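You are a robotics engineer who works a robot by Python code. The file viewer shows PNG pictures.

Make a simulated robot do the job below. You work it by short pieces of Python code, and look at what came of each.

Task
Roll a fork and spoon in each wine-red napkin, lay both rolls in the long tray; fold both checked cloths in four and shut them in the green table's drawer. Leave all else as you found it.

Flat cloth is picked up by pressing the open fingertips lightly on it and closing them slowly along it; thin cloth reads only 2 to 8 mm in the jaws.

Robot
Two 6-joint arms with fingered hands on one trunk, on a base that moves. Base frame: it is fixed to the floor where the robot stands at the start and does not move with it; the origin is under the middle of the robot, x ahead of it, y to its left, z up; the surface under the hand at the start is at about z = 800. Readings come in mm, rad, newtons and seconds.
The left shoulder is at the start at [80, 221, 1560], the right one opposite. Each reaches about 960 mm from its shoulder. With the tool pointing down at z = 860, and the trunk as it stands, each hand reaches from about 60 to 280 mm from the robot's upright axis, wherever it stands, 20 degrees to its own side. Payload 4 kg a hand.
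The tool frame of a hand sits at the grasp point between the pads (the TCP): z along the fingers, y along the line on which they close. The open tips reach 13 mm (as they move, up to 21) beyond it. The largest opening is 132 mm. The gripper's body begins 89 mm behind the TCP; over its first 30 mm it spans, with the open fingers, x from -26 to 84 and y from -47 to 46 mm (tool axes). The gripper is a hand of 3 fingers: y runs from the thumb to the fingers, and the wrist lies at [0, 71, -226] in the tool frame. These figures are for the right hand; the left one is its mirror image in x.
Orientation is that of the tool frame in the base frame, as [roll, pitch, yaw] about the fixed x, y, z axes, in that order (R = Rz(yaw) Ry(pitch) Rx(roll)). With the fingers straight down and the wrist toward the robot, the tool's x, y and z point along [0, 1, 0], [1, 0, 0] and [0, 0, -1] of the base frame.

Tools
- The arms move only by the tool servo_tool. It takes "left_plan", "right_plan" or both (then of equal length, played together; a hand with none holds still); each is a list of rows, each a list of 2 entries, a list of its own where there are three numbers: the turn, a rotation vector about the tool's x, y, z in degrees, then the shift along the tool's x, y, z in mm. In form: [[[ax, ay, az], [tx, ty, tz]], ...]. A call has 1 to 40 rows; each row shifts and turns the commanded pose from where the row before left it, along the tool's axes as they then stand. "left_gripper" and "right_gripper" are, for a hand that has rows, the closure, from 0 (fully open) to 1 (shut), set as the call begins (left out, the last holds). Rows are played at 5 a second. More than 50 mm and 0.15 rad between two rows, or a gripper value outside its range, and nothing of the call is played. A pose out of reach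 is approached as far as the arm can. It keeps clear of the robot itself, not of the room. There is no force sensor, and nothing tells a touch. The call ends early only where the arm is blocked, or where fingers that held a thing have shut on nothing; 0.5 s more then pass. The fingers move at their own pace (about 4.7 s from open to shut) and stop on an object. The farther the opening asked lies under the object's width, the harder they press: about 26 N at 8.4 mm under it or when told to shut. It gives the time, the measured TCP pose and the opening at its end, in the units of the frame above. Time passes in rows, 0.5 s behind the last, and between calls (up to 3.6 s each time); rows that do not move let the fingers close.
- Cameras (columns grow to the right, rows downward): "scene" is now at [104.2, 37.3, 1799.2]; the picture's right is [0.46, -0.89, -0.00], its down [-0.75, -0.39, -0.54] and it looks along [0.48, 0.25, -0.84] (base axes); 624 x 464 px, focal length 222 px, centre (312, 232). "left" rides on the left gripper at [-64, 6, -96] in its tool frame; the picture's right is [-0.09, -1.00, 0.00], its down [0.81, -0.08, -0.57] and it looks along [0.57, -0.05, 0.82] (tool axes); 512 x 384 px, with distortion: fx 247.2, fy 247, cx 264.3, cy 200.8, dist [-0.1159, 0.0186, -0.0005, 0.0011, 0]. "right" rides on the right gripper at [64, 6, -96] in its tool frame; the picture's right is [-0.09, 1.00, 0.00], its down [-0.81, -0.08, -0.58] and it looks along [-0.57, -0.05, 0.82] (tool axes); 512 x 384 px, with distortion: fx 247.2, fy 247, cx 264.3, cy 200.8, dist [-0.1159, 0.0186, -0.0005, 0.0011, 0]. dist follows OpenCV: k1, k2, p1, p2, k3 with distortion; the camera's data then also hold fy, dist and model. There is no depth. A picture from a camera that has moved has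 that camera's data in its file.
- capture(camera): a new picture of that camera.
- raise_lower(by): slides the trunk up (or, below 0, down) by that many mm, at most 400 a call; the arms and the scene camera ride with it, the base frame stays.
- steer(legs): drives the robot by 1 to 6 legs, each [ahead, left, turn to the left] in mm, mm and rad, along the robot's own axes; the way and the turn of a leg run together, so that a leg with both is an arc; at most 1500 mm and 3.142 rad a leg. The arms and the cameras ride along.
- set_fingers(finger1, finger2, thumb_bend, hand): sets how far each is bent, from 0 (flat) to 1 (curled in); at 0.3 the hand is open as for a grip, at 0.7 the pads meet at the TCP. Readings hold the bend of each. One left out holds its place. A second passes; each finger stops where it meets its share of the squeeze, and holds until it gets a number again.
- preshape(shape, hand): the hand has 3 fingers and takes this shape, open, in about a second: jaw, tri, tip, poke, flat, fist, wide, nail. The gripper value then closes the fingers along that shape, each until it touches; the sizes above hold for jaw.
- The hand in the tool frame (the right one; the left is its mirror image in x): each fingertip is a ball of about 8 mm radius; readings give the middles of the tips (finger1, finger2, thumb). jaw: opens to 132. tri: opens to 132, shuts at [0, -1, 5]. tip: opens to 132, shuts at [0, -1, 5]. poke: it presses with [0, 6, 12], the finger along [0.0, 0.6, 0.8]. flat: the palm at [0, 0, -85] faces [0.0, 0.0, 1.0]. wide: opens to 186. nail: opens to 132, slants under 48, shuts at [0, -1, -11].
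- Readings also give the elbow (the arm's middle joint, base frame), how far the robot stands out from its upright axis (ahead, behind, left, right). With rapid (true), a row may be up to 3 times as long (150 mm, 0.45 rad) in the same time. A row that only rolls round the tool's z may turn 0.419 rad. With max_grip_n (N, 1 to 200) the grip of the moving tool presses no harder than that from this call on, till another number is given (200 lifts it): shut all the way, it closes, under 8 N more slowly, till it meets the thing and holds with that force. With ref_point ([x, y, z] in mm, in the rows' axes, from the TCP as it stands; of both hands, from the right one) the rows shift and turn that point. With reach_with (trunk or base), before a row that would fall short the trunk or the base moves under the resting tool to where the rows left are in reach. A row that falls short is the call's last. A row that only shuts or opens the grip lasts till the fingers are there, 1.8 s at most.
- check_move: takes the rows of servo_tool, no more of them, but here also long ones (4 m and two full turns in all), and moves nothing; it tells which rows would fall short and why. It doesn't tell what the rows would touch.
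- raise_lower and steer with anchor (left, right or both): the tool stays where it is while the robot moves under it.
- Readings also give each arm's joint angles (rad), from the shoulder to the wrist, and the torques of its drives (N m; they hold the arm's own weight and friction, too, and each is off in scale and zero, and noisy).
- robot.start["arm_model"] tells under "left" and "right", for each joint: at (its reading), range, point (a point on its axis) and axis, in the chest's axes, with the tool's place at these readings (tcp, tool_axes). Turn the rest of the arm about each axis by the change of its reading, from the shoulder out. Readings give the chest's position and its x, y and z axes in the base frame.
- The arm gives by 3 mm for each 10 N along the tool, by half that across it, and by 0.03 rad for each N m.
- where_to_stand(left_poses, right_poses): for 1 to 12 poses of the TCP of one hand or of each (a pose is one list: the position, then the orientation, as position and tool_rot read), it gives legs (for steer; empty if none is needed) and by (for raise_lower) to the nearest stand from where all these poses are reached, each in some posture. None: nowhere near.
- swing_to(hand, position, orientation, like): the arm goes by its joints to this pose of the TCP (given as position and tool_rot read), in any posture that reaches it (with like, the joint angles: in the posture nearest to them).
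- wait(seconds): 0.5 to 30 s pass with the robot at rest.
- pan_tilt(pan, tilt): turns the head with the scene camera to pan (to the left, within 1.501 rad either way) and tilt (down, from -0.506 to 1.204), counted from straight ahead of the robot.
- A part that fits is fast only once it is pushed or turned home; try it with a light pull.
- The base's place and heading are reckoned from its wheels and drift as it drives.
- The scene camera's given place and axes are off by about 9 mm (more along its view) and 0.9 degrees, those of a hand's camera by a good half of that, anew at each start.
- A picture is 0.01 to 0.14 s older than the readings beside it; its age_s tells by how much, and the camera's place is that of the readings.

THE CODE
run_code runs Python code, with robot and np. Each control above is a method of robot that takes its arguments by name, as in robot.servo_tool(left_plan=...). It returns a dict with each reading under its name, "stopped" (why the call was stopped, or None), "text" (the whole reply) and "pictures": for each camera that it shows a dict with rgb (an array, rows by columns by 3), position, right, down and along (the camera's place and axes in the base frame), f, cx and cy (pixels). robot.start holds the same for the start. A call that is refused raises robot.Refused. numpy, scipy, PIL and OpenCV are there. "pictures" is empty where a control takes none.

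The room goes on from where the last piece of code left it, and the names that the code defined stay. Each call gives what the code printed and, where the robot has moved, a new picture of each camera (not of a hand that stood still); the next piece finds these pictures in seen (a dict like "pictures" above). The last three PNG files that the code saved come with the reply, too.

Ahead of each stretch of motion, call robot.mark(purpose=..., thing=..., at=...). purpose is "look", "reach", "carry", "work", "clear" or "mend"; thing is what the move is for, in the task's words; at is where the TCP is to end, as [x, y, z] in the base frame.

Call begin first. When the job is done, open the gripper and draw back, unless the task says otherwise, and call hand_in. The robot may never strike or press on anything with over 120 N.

Request:
begin()

```text
The code runs in /workdir/runs/start0.
time_s: 0.0
left_position: [562.8, 384.2, 901.5]
left_tool_rot: [-3.142, 0.002, 1.571]
left_grip_width: 132.0
left_shape: jaw
left_bend: [0.3, 0.3, 0.3]
left_fingertips: [[-12.2, 73.9, 5.2], [11.2, 74.5, 4.2], [0.0, -74.9, 3.7]]
left_joint angles: [0.288, 0.724, 0.0, 0.422, -0.187, -1.819, -0.271]
left_joint torques: [-0.01, 25.82, 0.86, 5.23, -0.07, -0.36, 0.03]
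left_elbow: [346.1, 299.0, 1305.0]
right_position: [567.1, -18.8, 955.4]
right_tool_rot: [-3.14, -0.002, 1.569]
right_grip_width: 132.0
right_shape: jaw
right_bend: [0.3, 0.3, 0.3]
right_fingertips: [[11.8, 74.0, 5.1], [-12.3, 74.7, 4.7], [0.0, -75.9, 3.5]]
right_joint angles: [-0.347, 0.667, 0.0, 0.7, 0.248, -2.021, 0.38]
right_joint torques: [-1.75, 21.82, 0.07, 6.94, 0.18, -0.22, -0.14]
right_elbow: [326.0, -132.0, 1289.0]
trunk travel left (down, up): [-813.0, 27.0]
robot x, y, heading: [-0.1, 2.4, 0.0]
stands out: [700.0, 290.0, 430.0, 310.0]
chest position: [5.3, 1.6, 1560.2]
chest axes: [[1.0, 0.0, -0.0034], [0.0, 1.0, -0.001], [0.0034, 0.001, 1.0]]
head pan, tilt: [0.48, 0.998]
at 0 s; pictures: scene, right, left
```

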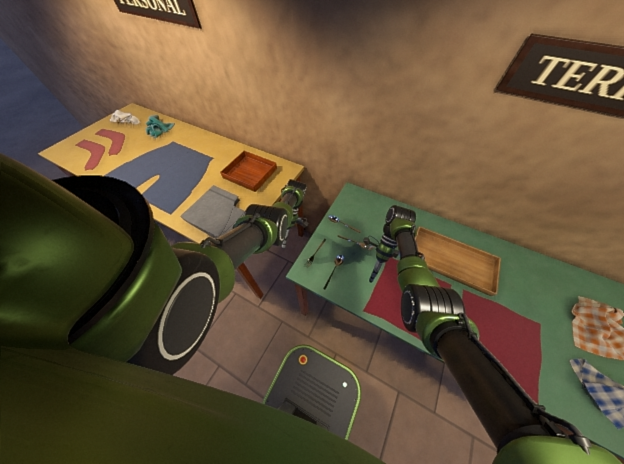

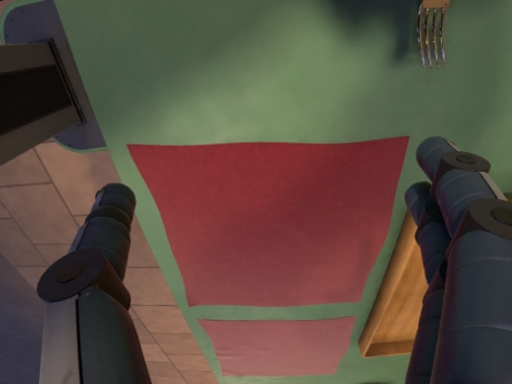

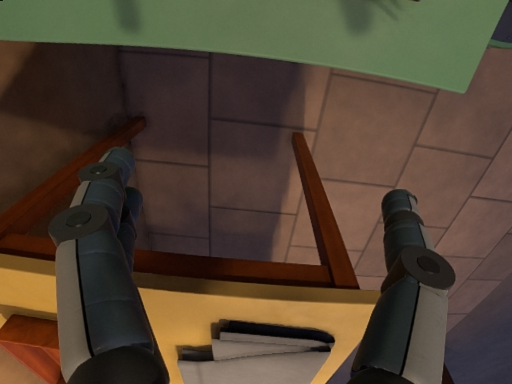

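```python
import numpy as np, cv2, json
from PIL import Image
s=robot.start
for k,v in s.items():
    if k not in('pictures','text'): print(k, v if len(str(v))<3000 else str(v)[:3000])
for c,p in s['pictures'].items():
    print(c,{k:(v if k!='rgb' else v.shape) for k,v in p.items()})
print([m for m in dir(robot) if not m.startswith('_')])
im=Image.fromarray(s['pictures']['scene']['rgb']).resize((1872,1392),Image.LANCZOS); im.save('a.png')
```

```text
stopped None
time_s 0.0
left_position [562.8, 384.2, 901.5]
left_tool_rot [-3.142, 0.002, 1.571]
left_grip_width 132.0
left_shape jaw
left_bend [0.3, 0.3, 0.3]
left_fingertips [[-12.2, 73.9, 5.2], [11.2, 74.5, 4.2], [0.0, -74.9, 3.7]]
left_joint angles [0.288, 0.724, 0.0, 0.422, -0.187, -1.819, -0.271]
left_joint torques [-0.01, 25.82, 0.86, 5.23, -0.07, -0.36, 0.03]
left_elbow [346.1, 299.0, 1305.0]
right_position [567.1, -18.8, 955.4]
right_tool_rot [-3.14, -0.002, 1.569]
right_grip_width 132.0
right_shape jaw
right_bend [0.3, 0.3, 0.3]
right_fingertips [[11.8, 74.0, 5.1], [-12.3, 74.7, 4.7], [0.0, -75.9, 3.5]]
right_joint angles [-0.347, 0.667, 0.0, 0.7, 0.248, -2.021, 0.38]
right_joint torques [-1.75, 21.82, 0.07, 6.94, 0.18, -0.22, -0.14]
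right_elbow [326.0, -132.0, 1289.0]
trunk travel left (down, up) [-813.0, 27.0]
robot x, y, heading [-0.1, 2.4, 0.0]
stands out [700.0, 290.0, 430.0, 310.0]
chest position [5.3, 1.6, 1560.2]
chest axes [[1.0, 0.0, -0.0034], [0.0, 1.0, -0.001], [0.0034, 0.001, 1.0]]
head pan, tilt [0.48, 0.998]
arm_model {'left': {'at': [0.28763, 0.72501, 0.0, 0.42272, -0.18762, -1.81846, -0.27053], 'range': [[-1.8675, 1.8675], [-1.15192, 2.16421], [0.0, 0.0], [0.03491, 2.56563], [-2.86234, 2.86234], [-2.00713, 2.00713], [-3.00197, 3.00197]], 'point': [[74.3, 219.1, 104.2], [74.7, 219.2, 0.6], [146.5, 240.5, -83.3], [341.2, 298.1, -253.9], [422.2, 322.0, -333.1], [625.9, 382.3, -427.9], [581.3, 382.3, -481.8]], 'axis': [[-0.0034, -0.001, 1.0], [0.2837, -0.9589, 0.0], [0.0, 0.0, 0.0], [0.2837, -0.9589, 0.0], [-0.8758, -0.2591, 0.4073], [0.2059, -0.9636, -0.1703], [0.6379, 0.0002, 0.7701]], 'slides': [False, False, False, False, False, False, False], 'tcp': [556.6, 382.3, -653.9], 'tool_axes': [[-0.0001, 1.0, -0.0002], [1.0, 0.0001, 0.0063], [0.0063, -0.0002, -1.0]]}, 'right': {'at': [-0.34715, 0.66759, 0.0, 0.7004, 0.24766, -2.02109, 0.38031], 'range': [[-1.8675, 1.8675], [-1.15192, 2.16421], [0.0, 0.0], [0.03491, 2.56563], [-2.86234, 2.86234], [-2.00713, 2.00713], [-3.00197, 3.00197]], 'point': [[74.3, -222.6, 103.8], [74.7, -222.5, 0.2], [140.4, -198.7, -87.9], [321.9, -133.1, -269.9], [415.7, -99.1, -328.8], [630.1, -21.6, -374.8], [585.4, -21.4, -428.7]], 'axis': [[0.0034, 0.001, -1.0], [0.3402, -0.9404, 0.0002], [0.0, 0.0, 0.0], [0.3402, -0.9404, 0.0002], [0.9218, 0.3334, -0.198], [0.2841, -0.9282, -0.2402], [-0.6388, 0.0035, -0.7694]], 'slides': [False, False, False, False, False, False, False], 'tcp': [560.5, -20.7, -600.8], 'tool_axes': [[0.0015, 1.0, 0.0033], [1.0, -0.0015, 0.0052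], [0.0052, 0.0033, -1.0]]}}
scene {'position': array([ 104.2,   37.3, 1799.2]), 'right': array([ 4.612e-01, -8.873e-01, -7.000e-04]), 'down': array([-0.7474, -0.388 , -0.5393]), 'along': array([ 0.4782,  0.2492, -0.8421]), 'f': 222.4, 'cx': 312.0, 'cy': 232.0, 'age_s': 0.028, 'rgb': (464, 624, 3)}
right {'position': array([ 573. ,   45.6, 1052.3]), 'right': array([ 0.9954, -0.0948, -0.0011]), 'down': array([-0.077 , -0.8152,  0.574 ]), 'along': array([-0.0553, -0.5714, -0.8188]), 'f': 247.2, 'cx': 264.3, 'cy': 200.8, 'fy': 247.0, 'dist': array([-0.1159,  0.0186, -0.0005,  0.0011,  0.    ]), 'model': 'radial', 'age_s': 0.042, 'rgb': (384, 512, 3)}
left {'position': array([568.2, 320. , 998.4]), 'right': array([-0.9958, -0.0922,  0.    ]), 'down': array([-0.0755,  0.8156,  0.5736]), 'along': array([-0.053 ,  0.5711, -0.8191]), 'f': 247.2, 'cx': 264.3, 'cy': 200.8, 'fy': 247.0, 'dist': array([-0.1159,  0.0186, -0.0005,  0.0011,  0.    ]), 'model': 'radial', 'age_s': 0.046, 'rgb': (384, 512, 3)}
['Refused', 'start']
at 0 s; pictures: a.png
```

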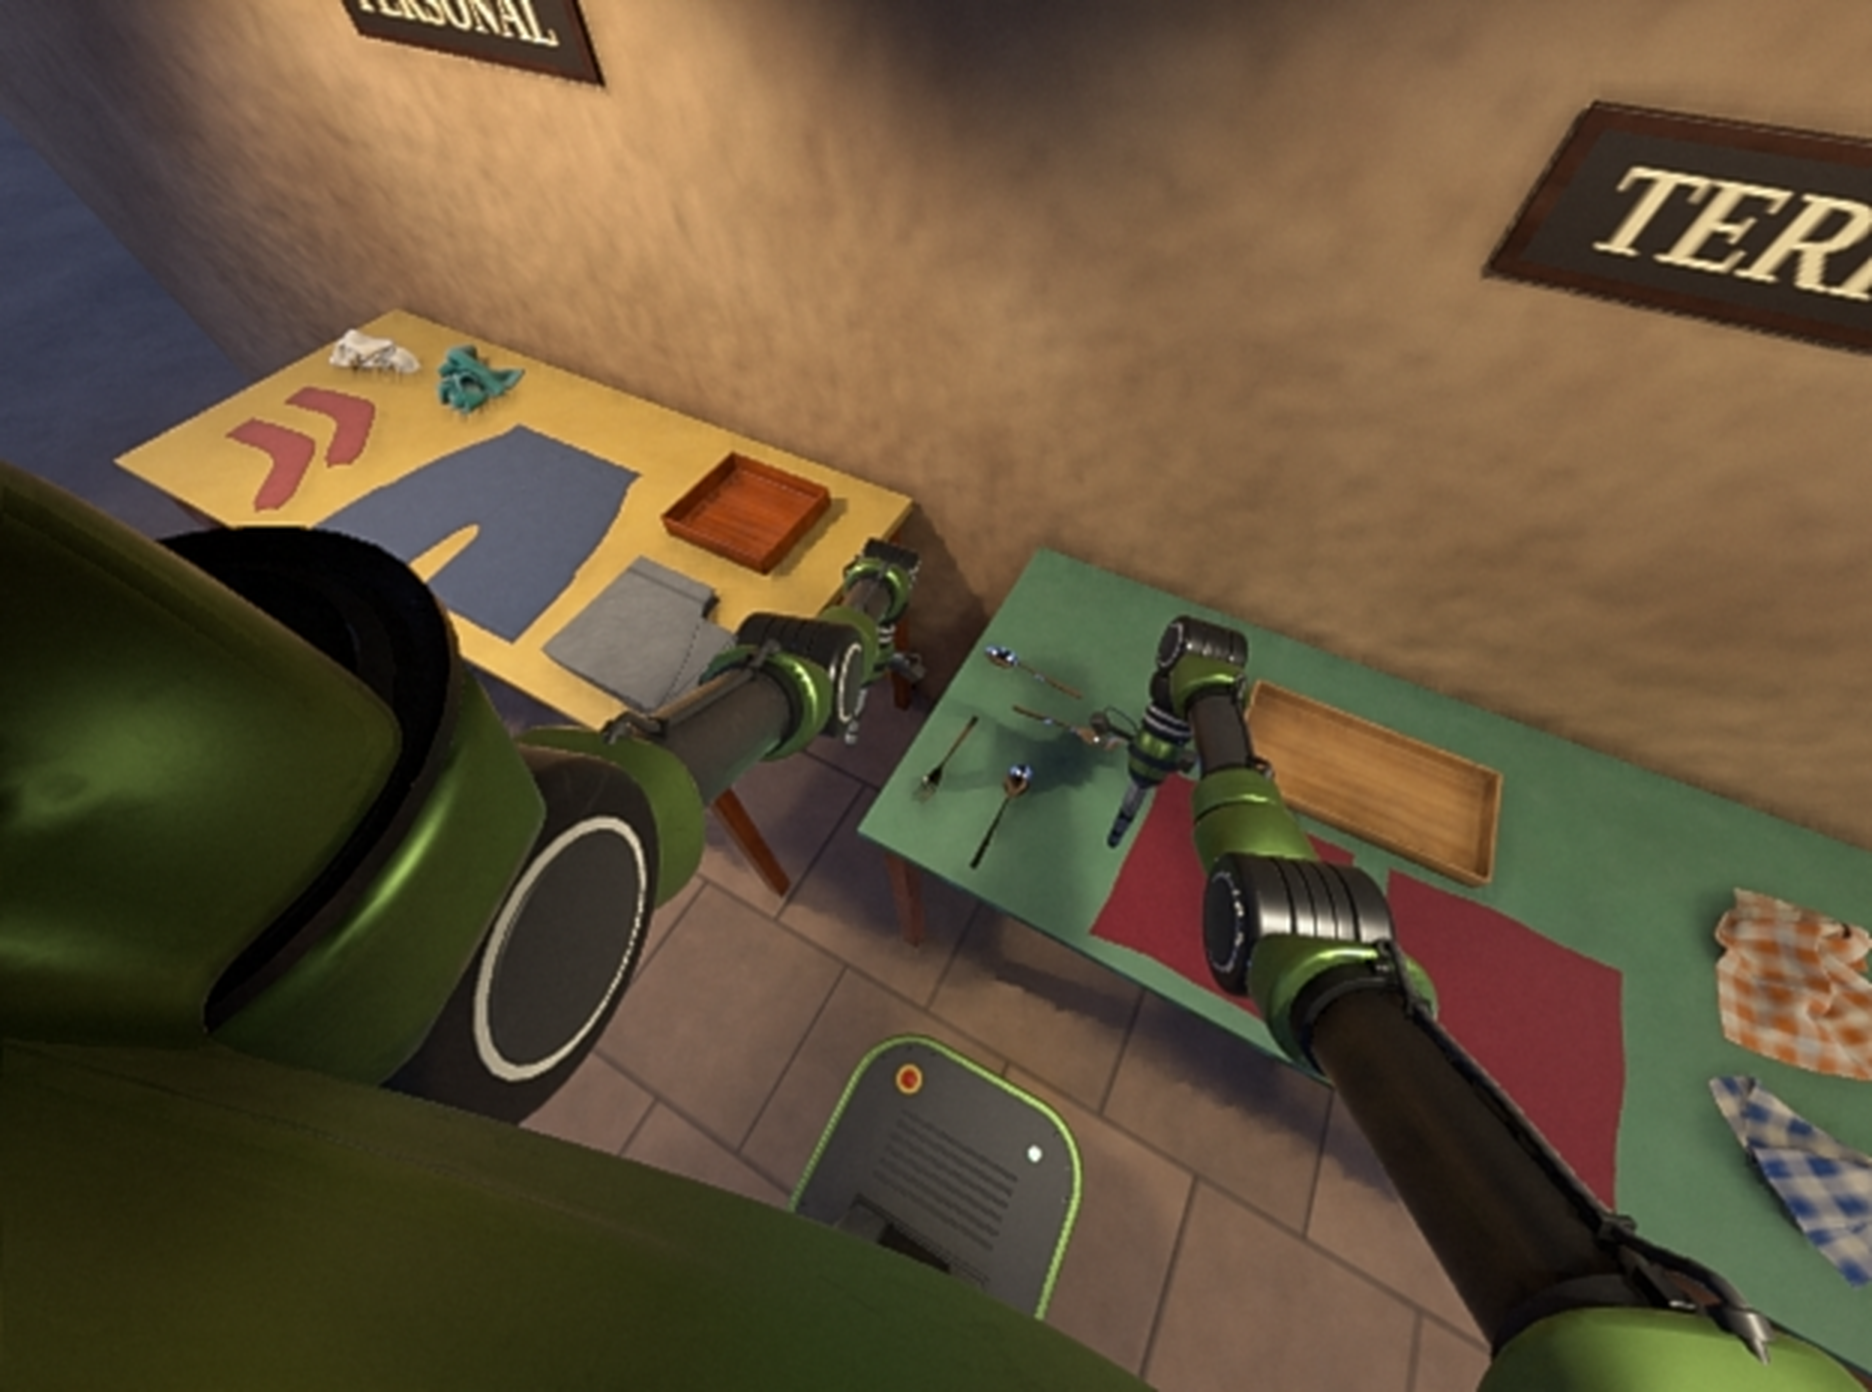

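```python
from scipy.spatial.transform import Rotation as Rot
def ray(p,u,v):
    if 'dist' in p and p['dist'] is not None:
        K=np.array([[p['f'],0,p['cx']],[0,p.get('fy',p['f']),p['cy']],[0,0,1]])
        xy=cv2.undistortPointsIter(np.array([[[u,v]]],float),K,np.array(p['dist'],float),None,None,(3,100,1e-9))[0,0]
    else: xy=[(u-p['cx'])/p['f'],(v-p['cy'])/p['f']]
    d=np.array(p['along'])+xy[0]*np.array(p['right'])+xy[1]*np.array(p['down'])
    return np.array(p['position'],float),d/np.linalg.norm(d)
def onz(p,u,v,z=800):
    o,d=ray(p,u,v); return o+d*(z-o[2])/d[2]
def proj(p,P):
    P=np.atleast_2d(np.array(P,float))-np.array(p['position'])
    x=P@p['right'];y=P@p['down'];z=P@p['along']
    a=x/z;b=y/z
    if 'dist' in p and p['dist'] is not None:
        k1,k2,p1,p2,k3=p['dist'];r2=a*a+b*b;k=1+k1*r2+k2*r2*r2+k3*r2**3
        a,b=a*k+2*p1*a*b+p2*(r2+2*a*a),b*k+p1*(r2+2*b*b)+2*p2*a*b
        bad=r2>2.6
        a=np.where(bad,1e3,a)
    a=np.where(z<=0,1e3,a)
    return np.stack([a*p['f']+p['cx'],b*p.get('fy',p['f'])+p['cy']],1)
def tri(obs):
    A=np.zeros((3,3));b=np.zeros(3);R=[]
    for p,u,v in obs:
        o,d=ray(p,u,v);M=np.eye(3)-np.outer(d,d);A+=M;b+=M@o;R.append((M,o))
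    X=np.linalg.solve(A,b);return X,[round(float(np.linalg.norm(M@(X-o))),1) for M,o in R]
def ortho(p,x0,x1,y0,y1,z=800,s=1.5,fn=None,grid=50,pts=None):
    # picture: up=+x, left=+y
    H=int((x1-x0)*s);W=int((y1-y0)*s)
    X=x1-(np.arange(H)+.5)/s;Y=y1-(np.arange(W)+.5)/s
    XX,YY=np.meshgrid(X,Y,indexing='ij')
    uv=proj(p,np.stack([XX.ravel(),YY.ravel(),np.full(XX.size,z)],1)).astype(np.float32)
    im=cv2.remap(p['rgb'],uv[:,0].reshape(H,W),uv[:,1].reshape(H,W),cv2.INTER_CUBIC)
    im=np.ascontiguousarray(im)
    if grid:
        ov=im.copy()
        for x in range(int(np.ceil(x0/grid))*grid,int(x1)+1,grid):
            r=int((x1-x)*s);cv2.line(ov,(0,r),(W,r),(255,255,255),1)
        for y in range(int(np.ceil(y0/grid))*grid,int(y1)+1,grid):
            c=int((y1-y)*s);cv2.line(ov,(c,0),(c,H),(255,255,255),1)
        im=cv2.addWeighted(ov,.22,im,.78,0)
        for x in range(int(np.ceil(x0/grid))*grid,int(x1)+1,grid):
            r=int((x1-x)*s);cv2.putText(im,str(x),(2,r-2),0,.4,(255,255,0),1)
        for y in range(int(np.ceil(y0/grid))*grid,int(y1)+1,grid):
            c=int((y1-y)*s);cv2.putText(im,str(y),(c+2,12),0,.4,(255,255,0),1)
    if pts is not None:
        for q in pts: cv2.circle(im,(int((y1-q[1])*s),int((x1-q[0])*s)),4,(0,255,255),1)
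    if fn: Image.fromarray(im).save(fn)
    return im
def zoom(p,fn,box=None,k=3,gam=1.0):
    a=p['rgb']
    if gam!=1: a=(255*(a/255.)**gam).astype(np.uint8)
    im=Image.fromarray(a)
    if box: im=im.crop(box)
    im.resize((im.width*k,im.height*k),Image.LANCZOS).save(fn)
def show(r,keys=('time_s','stopped','left_position','left_tool_rot','left_grip_width','right_position','right_tool_rot','right_grip_width','robot x, y, heading')):
    print({k:r.get(k) for k in keys})
S0=s['pictures']
robot.mark(purpose="look",thing="green table with napkins and checked cloths",at=[567,-19,955])
r=robot.pan_tilt(pan=-0.75,tilt=0.9); show(r); print(r['pictures'].keys())
S1=robot.capture(camera='scene')['pictures']['scene']
zoom(S1,'a.png')
ortho(S1,250,1100,-1700,350,s=0.9,fn='b.png',grid=100)
```

```text
{'time_s': 1.8, 'stopped': None, 'left_position': [562.7, 384.2, 901.1], 'left_tool_rot': [-3.14, 0.003, 1.571], 'left_grip_width': 132.0, 'right_position': [567.0, -18.5, 955.2], 'right_tool_rot': [-3.138, 0.0, 1.569], 'right_grip_width': 132.0, 'robot x, y, heading': [-0.1, 2.4, 0.0]}
dict_keys([])
at 2 s; pictures: scene, a.png, b.png
```

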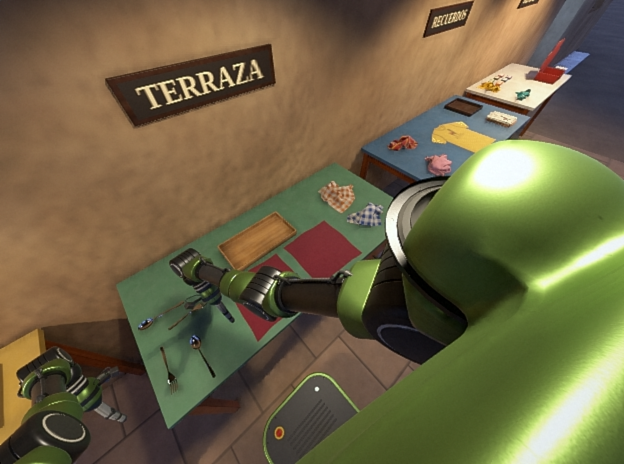

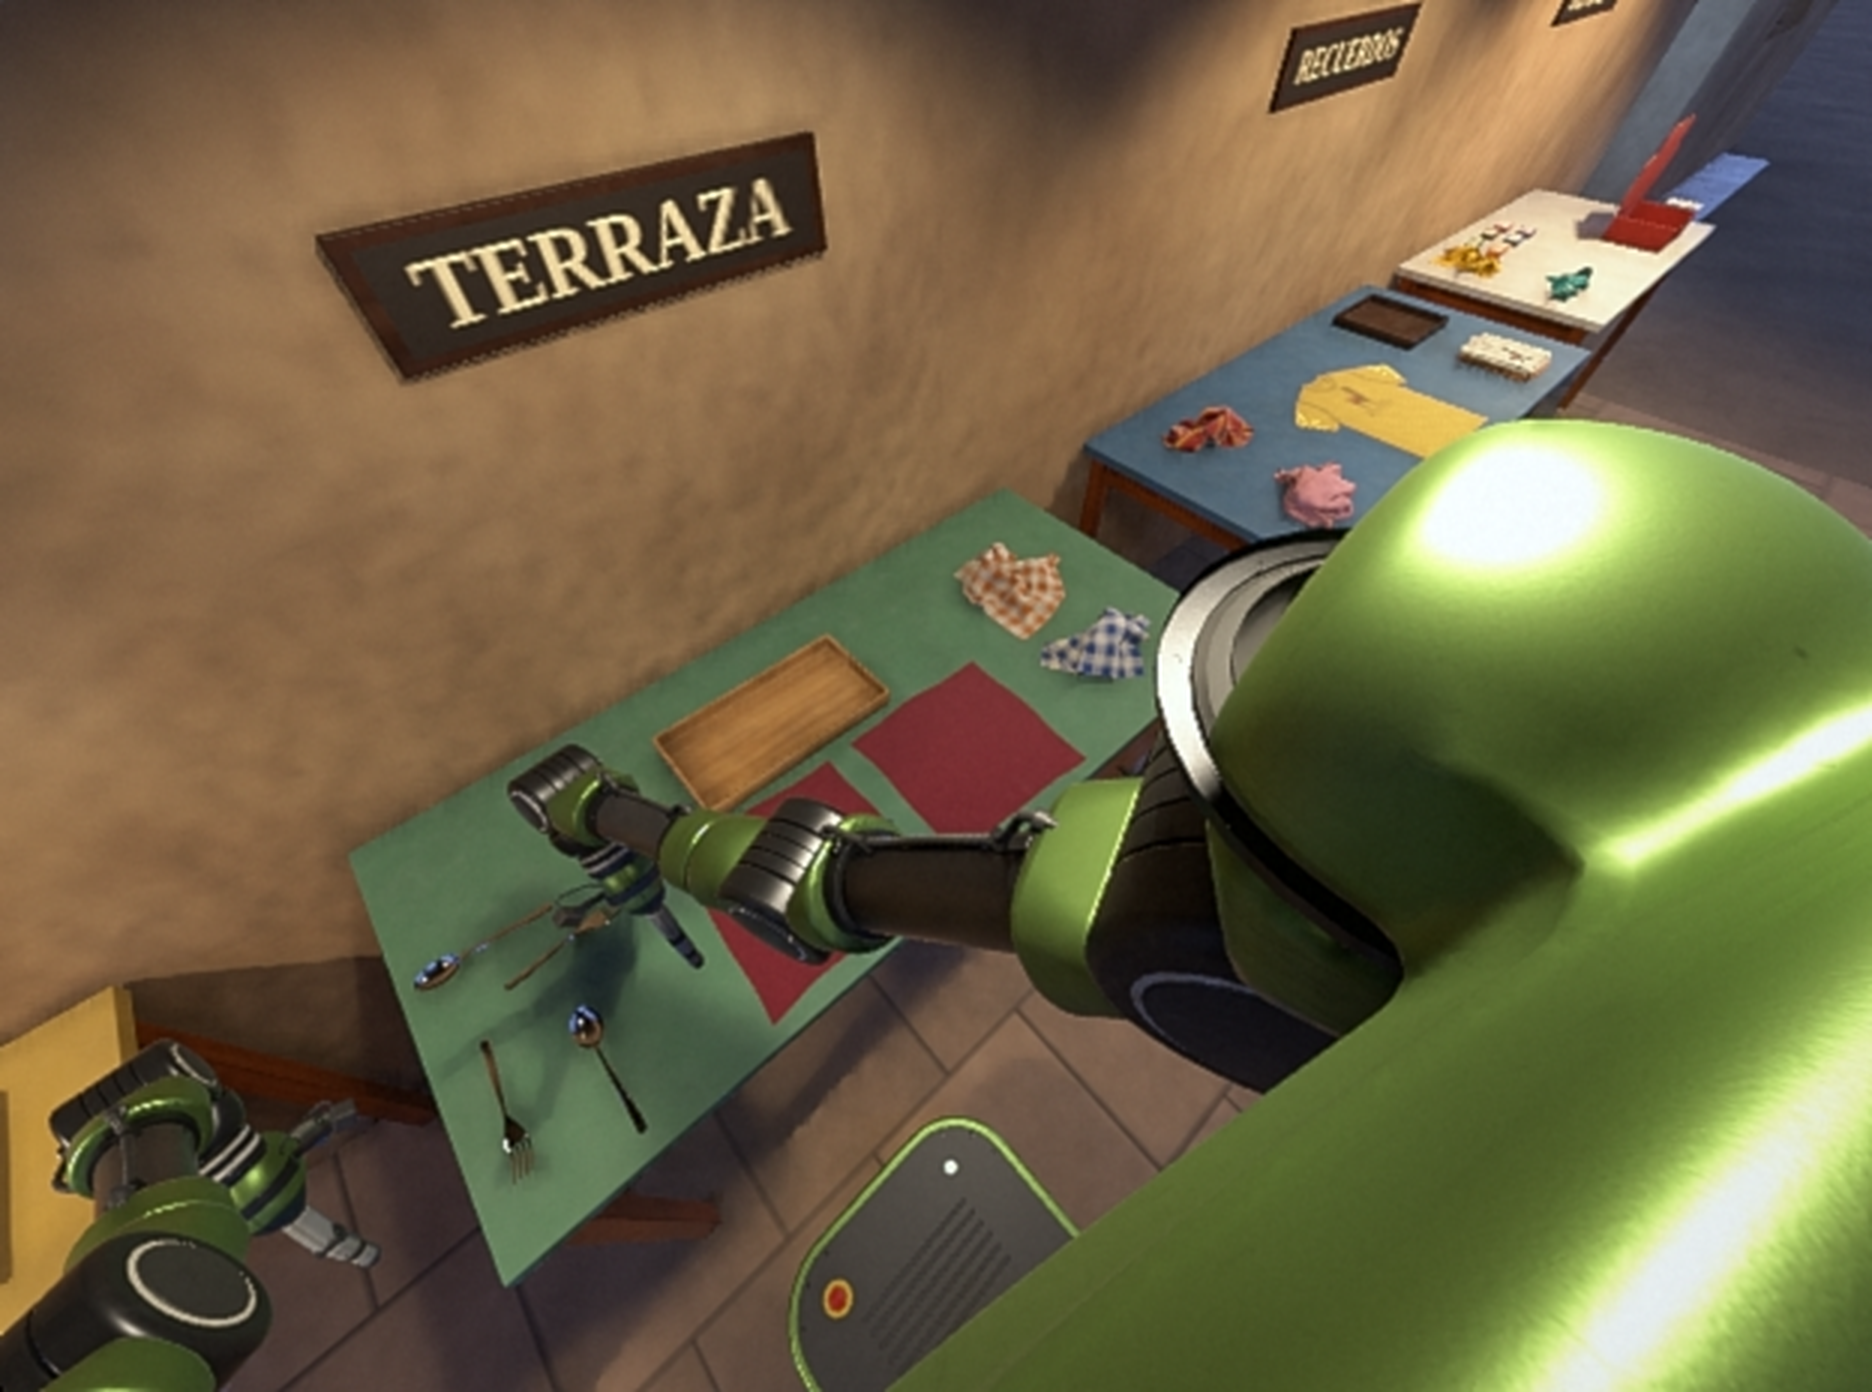

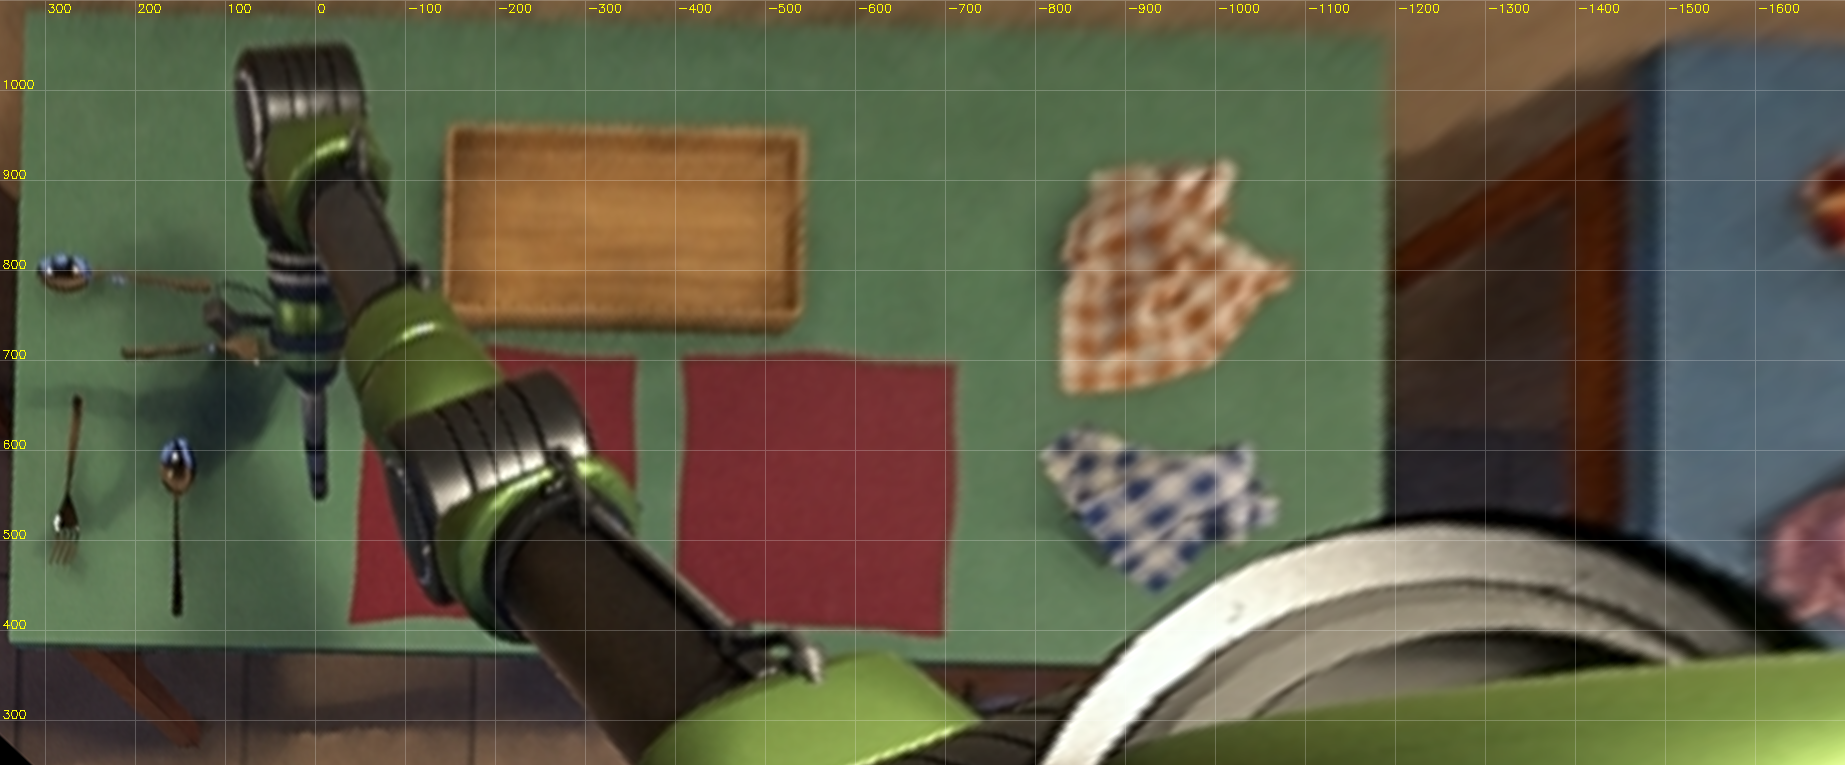

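```python
ortho(S0['scene'],250,1100,-1100,400,s=1.1,fn='a.png',grid=100)
ortho(S0['right'],300,1000,-800,200,s=1.5,fn='b.png',grid=50)
# napkin corners
R0=S0['right']
for nm,obs in {'nearleft':[(S0['scene'],1090/3,933/3),(R0,126.5,144.5),(S1,775/3,1024/3)],
  'tablecorner':[(S0['scene'],858/3,832/3),(S0['left'],464,92.5),(S1,507/3,1284/3)],
  'n2 farright':[(S0['scene'],1622/3,970/3),(R0,337,374),(S1,972/3,661/3)]}.items():
    print(nm,tri(obs),[onz(*o).round() for o in obs])
zoom(R0,'c.png',k=3)
```

```text
nearleft (array([408.47327737, -44.62477754, 798.11340359]), [9.6, 4.4, 5.5]) [array([413., -53., 800.]), array([410., -39., 800.]), array([404., -41., 800.])]
tablecorner (array([391.85070454, 336.30161396, 785.05146809]), [7.4, 1.8, 5.9]) [array([390., 325., 800.]), array([404., 337., 800.]), array([385., 336., 800.])]
n2 farright (array([ 696.21169513, -715.63129265,  809.97697522]), [10.0, 2.3, 11.1]) [array([ 710., -735.,  800.]), array([ 704., -748.,  800.]), array([ 692., -712.,  800.])]
at 2 s; pictures: a.png, b.png, c.png
```

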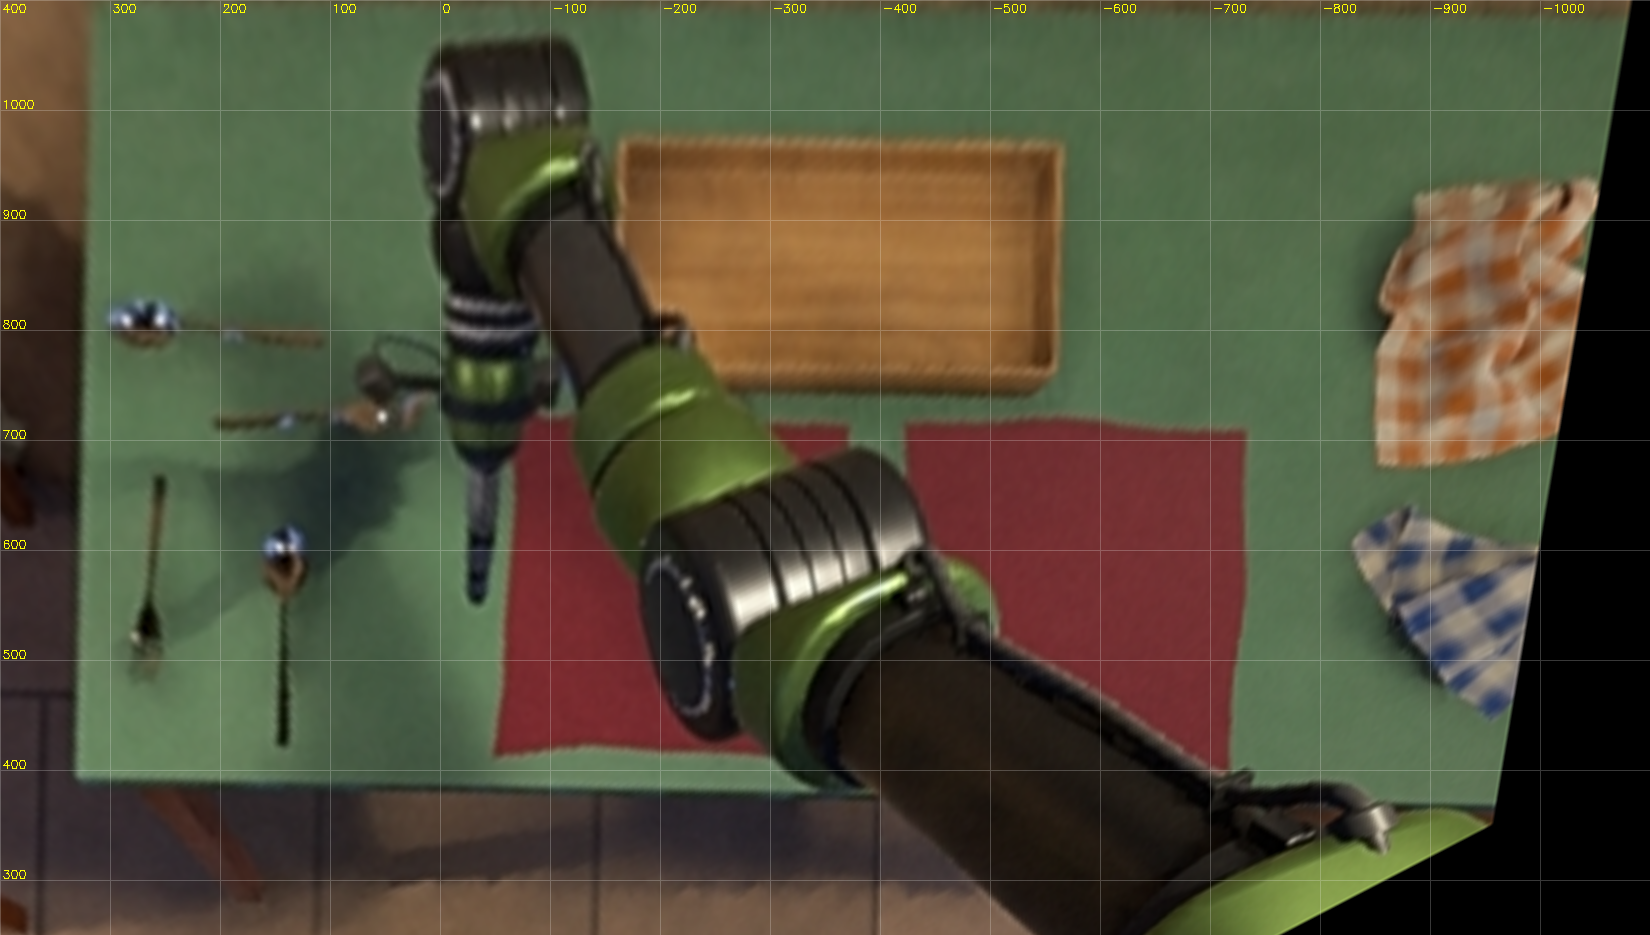

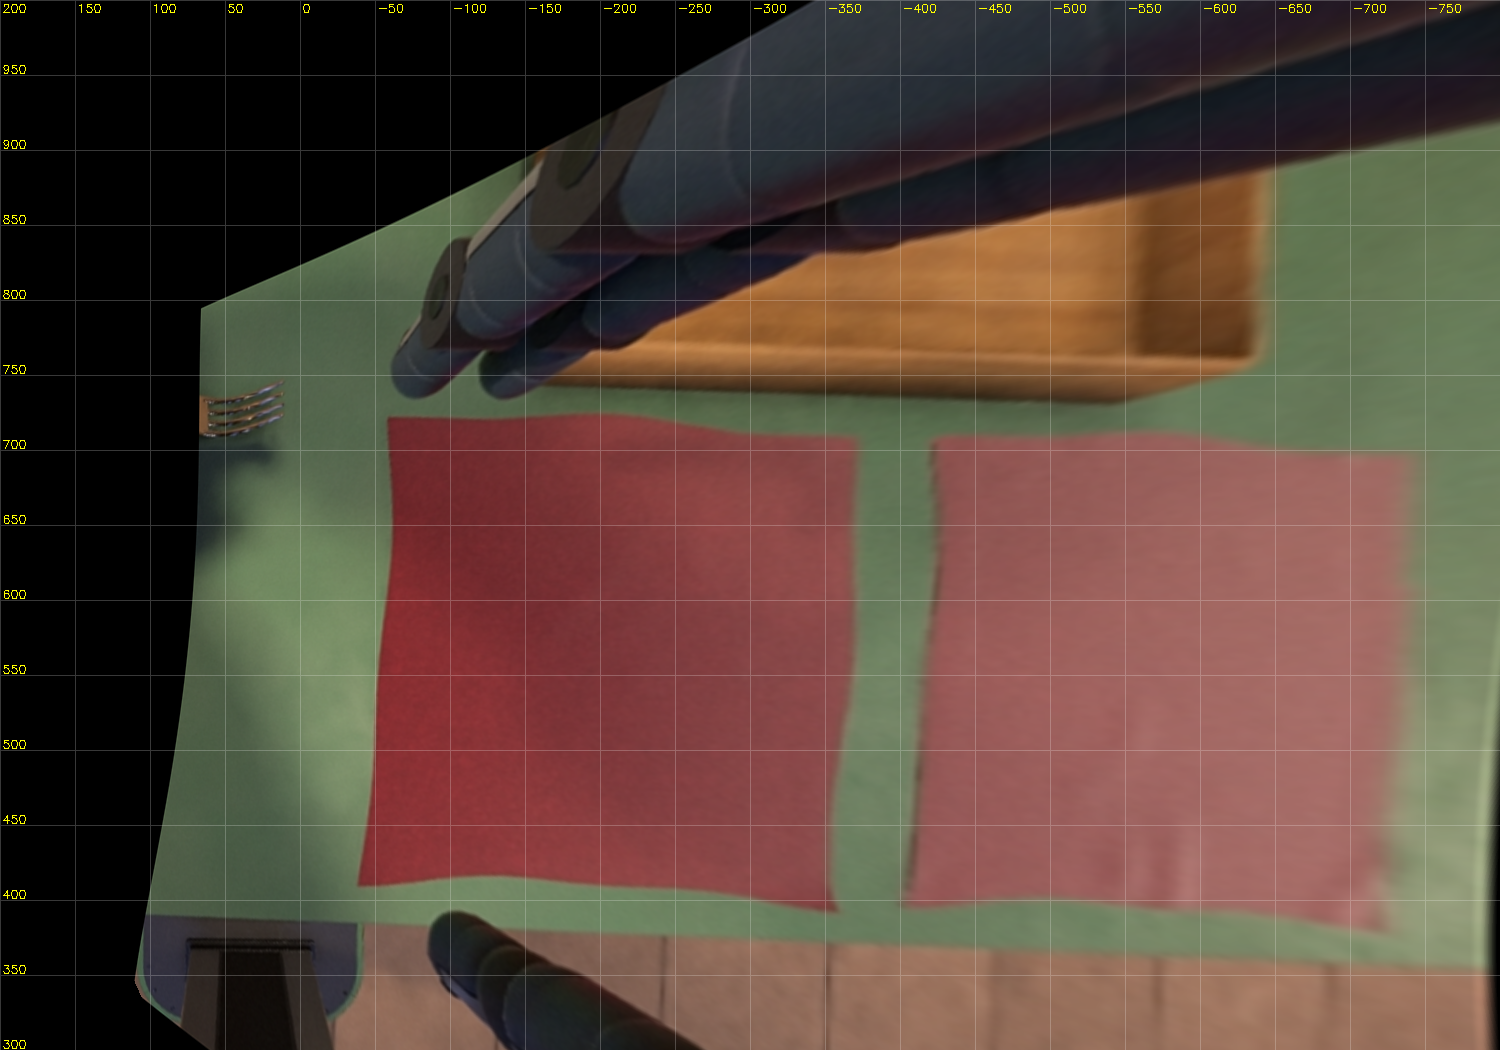

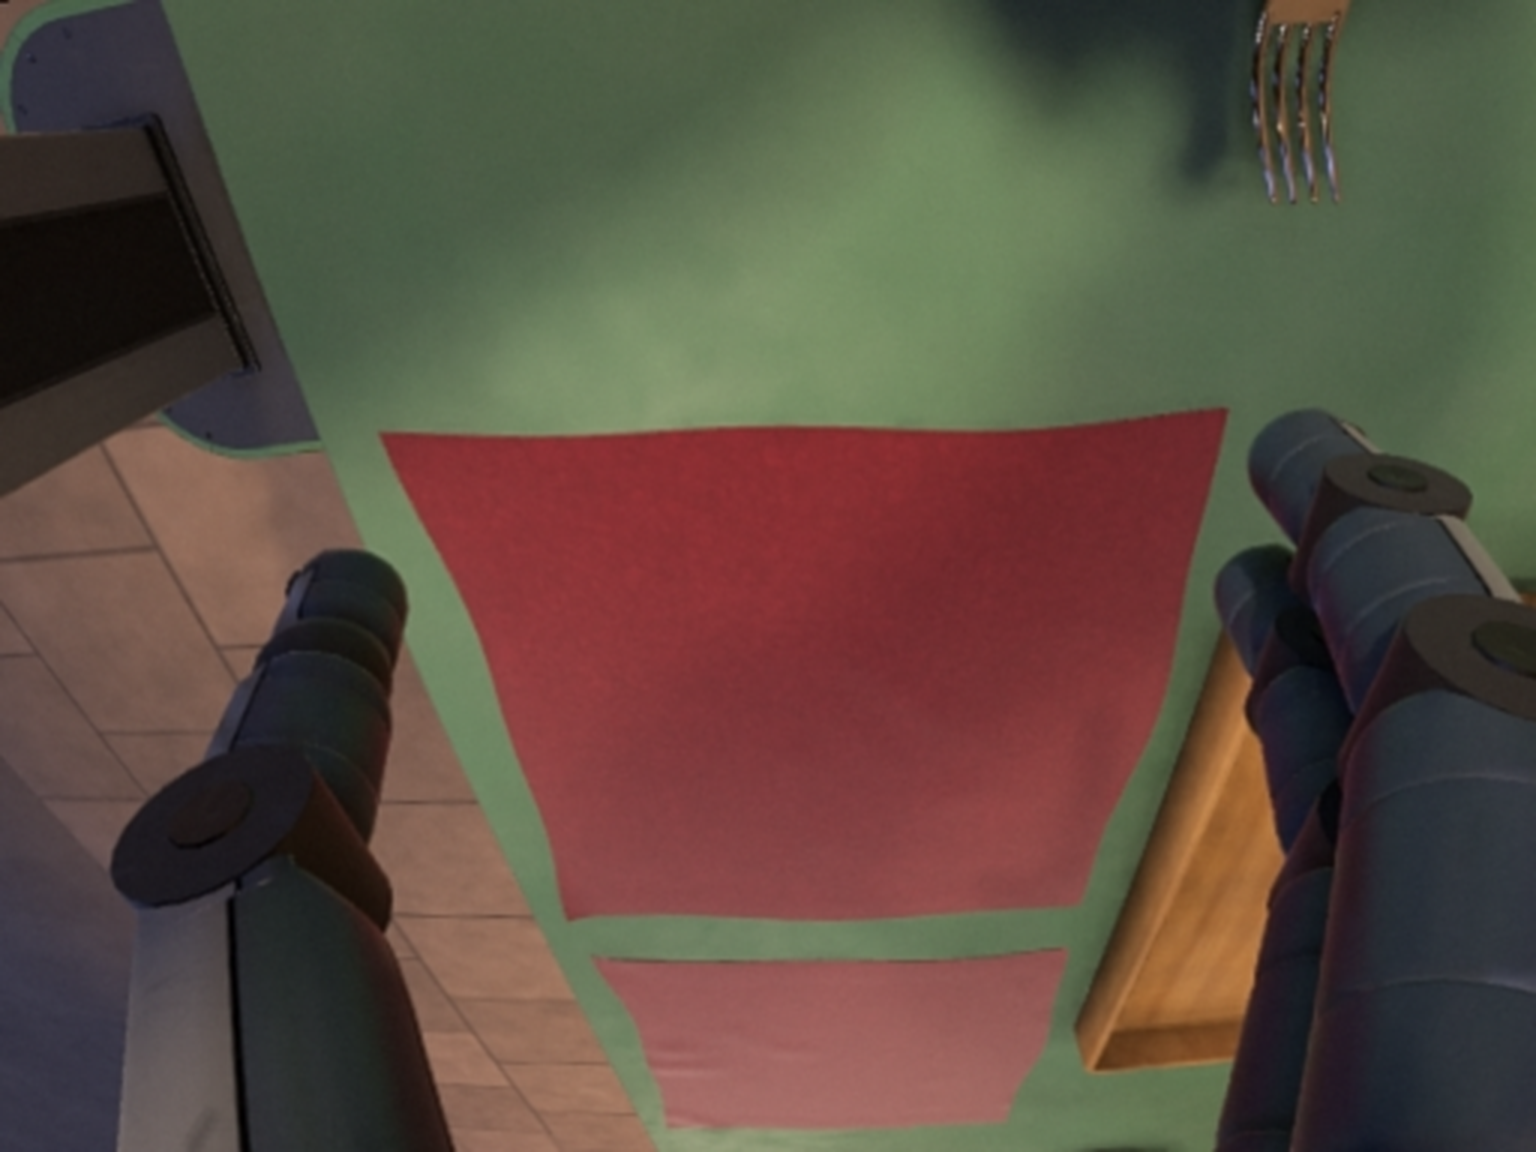

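```python
import time
AM=s['arm_model']
def rv(a,t):
    a=np.array(a,float);n=np.linalg.norm(a)
    if n<1e-9: return np.eye(3)
    a=a/n;K=np.array([[0,-a[2],a[1]],[a[2],0,-a[0]],[-a[1],a[0],0]]);return np.eye(3)+np.sin(t)*K+(1-np.cos(t))*K@K
IDX=[0,1,3,4,5,6]
def fk(h,q,full=False):
    m=AM[h];R=np.eye(3);t=np.zeros(3);P=[];A=[]
    for i in IDX:
        p=np.array(m['point'][i]);a=np.array(m['axis'][i])
        P.append(R@p+t);A.append(R@a)
        Ri=rv(a,q[i]-m['at'][i]);t=R@(p-Ri@p)+t;R=R@Ri
    T=R@np.array(m['tcp'])+t;RT=R@np.array(m['tool_axes']).T
    return (T,RT,np.array(P),np.array(A)) if full else (T,RT)
def ik(h,p,R,q0,chest,it=60):
    # chest=(x,y,z,heading)
    Rc=rv([0,0,1],chest[3]);p=Rc.T@(np.array(p,float)-np.array(chest[:3]));R=Rc.T@R
    q=np.array(q0,float);rg=np.array(AM[h]['range'])
    for k in range(it):
        T,RT,P,A=fk(h,q,True)
        e=np.r_[(p-T)/300,Rot.from_matrix(R@RT.T).as_rotvec()]
        if np.linalg.norm(e)<1e-3: break
        J=np.vstack([np.cross(A,T-P).T/300,A.T])
        dq=J.T@np.linalg.solve(J@J.T+1e-3*np.eye(6),e)
        m=np.abs(dq).max()
        if m>.4:dq*=.4/m
        q[IDX]+=dq;q=np.clip(q,rg[:,0],rg[:,1])
    return q,np.linalg.norm(e)
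def margin(h,q):
    rg=np.array(AM[h]['range']);return min(min(q[i]-rg[i,0],rg[i,1]-q[i]) for i in IDX)
def ikall(h,p,R,chest):
    out=[]
    for j4 in(-2,-.7,.7,2):
      for j5 in(-1.2,1.2):
        for j6 in(-2,0,2):
            q,e=ik(h,p,R,[0,.6,0,.9,j4,j5,j6],chest)
            if e<2e-3 and not any(np.abs(q-o).max()<.05 for o in out): out.append(q)
    return out
def RR(yaw=0,tilt=0,lean=0):
    # yaw: direction (deg) of tool y (thumb->fingers) from base x; tilt>0: wrist leans toward the fingers' side; lean about tool y
    R0=np.array([[0,1,0],[1,0,0],[0,0,-1.]]).T
    return rv([0,0,1],np.radians(yaw))@rv([0,1,0],np.radians(tilt))@rv([1,0,0],np.radians(lean))@R0
np.set_printoptions(precision=2,suppress=True,linewidth=170)
for cz in(1560,1450,1350):
  print('chest z',cz)
  for x in(420,560,700):
    for yaw in(0,180):
      row=[]
      for tilt in(-45,0,45):
        o=ikall('right',[x,-80,810],RR(yaw,tilt),(5,0,cz,0))
        row.append(' | '.join(str(q[[3,4,5,6]].round(1)) for q in o))
      print(x,yaw,row)
```

```text
chest z 1560
420 0 ['[ 1.4 -0.1 -1.1  0.6]', '[ 0.9  0.2 -1.8  0.3]', '']
420 180 ['[ 0.4  0.  -1.  -2.9]', '[ 1.4 -0.5 -0.7 -2.3] | [1.4 2.6 0.7 0.8]', '[ 1.  -2.1 -1.  -0.7] | [1.  1.1 1.  2.5]']
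560 0 ['[ 1.  -0.  -1.1  0.4]', '', '']
560 180 ['', '[ 0.9 -0.4 -0.5 -2.5] | [0.9 2.7 0.5 0.6]', '[ 0.6 -2.5 -0.9 -0.4] | [0.6 0.7 0.9 2.7]']
700 0 ['', '', '']
700 180 ['', '', '']
chest z 1450
420 0 ['[ 1.8 -0.  -1.4  0.6]', '', '']
420 180 ['[ 1.2  0.  -1.5 -2.8]', '[ 1.8 -0.4 -1.  -2.5] | [1.8 2.8 1.  0.6]', '[ 1.6 -1.8 -0.9 -1.1] | [1.6 1.3 0.9 2. ]']
560 0 ['[ 1.5 -0.  -1.4  0.4]', '[ 0.6  0.2 -2.   0.3]', '']
560 180 ['', '[ 1.4 -0.3 -0.9 -2.7]', '[ 1.3 -2.  -0.5 -1. ] | [1.3 1.1 0.5 2.1]']
700 0 ['[ 0.9 -0.  -1.3  0.3]', '', '']
700 180 ['', '[ 0.7 -0.3 -0.6 -2.7] | [0.7 2.9 0.6 0.4]', '[ 0.8 -2.4 -0.5 -0.7] | [0.8 0.8 0.5 2.4]']
chest z 1350
420 0 ['[ 2.1 -0.  -1.7  0.5]', '', '']
420 180 ['[ 1.5  0.  -1.8 -2.8]', '[ 2.  -0.3 -1.2 -2.6] | [2.  2.8 1.2 0.5]', '[ 1.9 -1.6 -0.8 -1.5] | [1.9 1.6 0.8 1.7]']
560 0 ['[ 1.8 -0.  -1.7  0.4]', '', '']
560 180 ['[ 0.8  0.  -1.6 -2.9]', '[ 1.7 -0.2 -1.2 -2.8]', '[ 1.7 -1.5 -0.5 -1.6] | [1.7 1.7 0.5 1.5]']
700 0 ['[ 1.3 -0.  -1.6  0.3]', '', '']
700 180 ['', '[ 1.1 -0.2 -1.  -2.8]', '[ 1.3 -1.5 -0.3 -1.6] | [1.3 1.6 0.3 1.6]']
at 2 s; pictures: none, as the robot has not moved
```

```python
def best(h,p,R,chest):
    o=ikall(h,p,R,chest)
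    return (max(o,key=lambda q:margin(h,q)) if o else None)
def quick(h,p,R,chest):
    # analytic wrist-centre check + few seeds
    b=None
    for sd in([0,.6,0,1.2,0,-1.2,0],[0,.6,0,1.2,-1,-1.2,-2],[0,.6,0,1.2,1,-1.2,2],[0,.6,0,1.2,2,1,0],[0,.6,0,1.2,-2,1,0]):
        q,e=ik(h,p,R,sd,chest,it=25)
        if e<2e-3 and (b is None or margin(h,q)>margin(h,b)): b=q
    return b
t0=time.time()
for cz in(1480,1380):
  print('chest z',cz,' right hand, y=-120; cols x=400..850')
  for yaw in(-135,-90,-45,0,45,90,135,180):
    row=[]
    for x in range(400,900,75):
        q=quick('right',[x,-120,810],RR(yaw),(5,0,cz,0))
        row.append('      --        ' if q is None else '%4.1f %4.1f %4.1f  '%tuple(q[[4,5,6]]))
    print('%5d'%yaw,'|'.join(row))
print(time.time()-t0)
```

```text
chest z 1480  right hand, y=-120; cols x=400..850
 -135  0.5 -0.9  2.4  | 0.5 -0.9  2.3  | 0.5 -0.9  2.3  | 0.6 -0.9  2.2  |      --        |      --        |      --        
  -90  0.7 -1.4  1.6  | 0.7 -1.4  1.6  | 0.7 -1.4  1.5  | 0.7 -1.3  1.4  |      --        |      --        |      --        
  -45  0.6 -1.9  1.0  | 0.6 -1.9  0.9  | 0.5 -1.8  0.9  |      --        |      --        |      --        |      --        
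    0       --        |      --        | 0.1 -1.9  0.2  |      --        |      --        |      --        |      --        
   45       --        |      --        |-0.3 -1.9 -0.5  |      --        |      --        |      --        |      --        
   90 -0.6 -1.8 -1.1  |-0.6 -1.7 -1.2  |-0.6 -1.6 -1.2  |      --        |      --        |      --        |      --        
  135 -0.7 -1.3 -1.7  |-0.7 -1.3 -1.8  |-0.7 -1.2 -1.8  |-0.7 -1.1 -1.8  |      --        |      --        |      --        
  180 -0.3 -0.8 -2.6  |-0.3 -0.8 -2.7  |-0.2 -0.8 -2.8  |-0.2 -0.7 -2.8  |-0.3 -0.5 -2.8  |      --        |      --        
chest z 1380  right hand, y=-120; cols x=400..850
 -135  0.4 -1.2  2.5  | 0.4 -1.2  2.5  | 0.4 -1.2  2.4  | 0.5 -1.1  2.4  | 0.5 -1.0  2.3  |      --        |      --        
  -90  0.7 -1.7  1.8  | 0.7 -1.7  1.8  | 0.7 -1.6  1.7  | 0.7 -1.6  1.6  | 0.7 -1.4  1.5  |      --        |      --        
  -45       --        |      --        |      --        | 0.5 -1.9  0.9  |      --        |      --        |      --        
    0       --        |      --        |      --        |      --        |      --        |      --        |      --        
   45       --        |      --        |      --        |-0.4 -2.0 -0.6  |      --        |      --        |      --        
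   90       --        |-0.7 -2.0 -1.4  |-0.7 -1.9 -1.4  |-0.7 -1.7 -1.3  |      --        |      --        |      --        
  135 -0.7 -1.6 -1.9  |-0.6 -1.5 -2.0  |-0.6 -1.4 -2.0  |-0.6 -1.3 -2.0  |-0.6 -1.2 -1.9  |      --        |      --        
  180 -0.3 -1.1 -2.7  |-0.2 -1.1 -2.8  |-0.2 -1.1 -2.9  |-0.2 -1.0 -2.9  |-0.2 -0.9 -2.9  |-0.2 -0.5 -2.8  |      --        
2.578221559524536
at 2 s; pictures: none, as the robot has not moved
```

```python
from scipy.spatial.transform import Slerp
ST={'r':r}
def pose(r,h): return np.array(r[h+'_position'],float),Rot.from_euler('xyz',r[h+'_tool_rot']).as_matrix()
CMD={h:pose(r,h) for h in('left','right')}
def rows_from(start,poses):
    p,R=start;rows=[]
    for p2,R2 in poses:
        rows.append([[float(v) for v in np.degrees(Rot.from_matrix(R.T@R2).as_rotvec())],[float(v) for v in R.T@(np.array(p2)-p)]]);p,R=np.array(p2,float),R2
    return rows
for z in(250,350):
    print(z,[onz(S0['scene'],u/3,v/3,z).round() for u,v in[(880,1045),(960,1048),(1075,1150),(1060,1270),(820,1140),(800,1200)]])
print('leg',onz(S0['scene'],910/3,942/3,0),onz(S1,715/3,1215/3,0))
c=robot.check_move(right_plan=rows_from(CMD['right'],[(np.array([600,0,950.]),RR(90)),(np.array([640,60,930.]),RR(170))]))
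print(c['text'])
ortho(S1,380,900,-20,340,s=3,fn='a.png',grid=50)
```

```text
250 [array([171., 204., 250.]), array([242.,  55., 250.]), array([ 188., -219.,  250.]), array([  10., -259.,  250.]), array([-24., 225., 250.]), array([-119.,  207.,  250.])]
350 [array([167., 193., 350.]), array([233.,  53., 350.]), array([ 183., -202.,  350.]), array([  16., -240.,  350.]), array([-16., 213., 350.]), array([-105.,  196.,  350.])]
leg [423.38 280.53   0.  ] [423.   278.96   0.  ]
every row is in reach
right fingertips at the last pose, as now bent (base frame): [[564.0, 60.0, 927.0], [568.0, 83.0, 927.0], [712.0, 46.0, 928.0]]
at 2 s; pictures: scene, a.png
```

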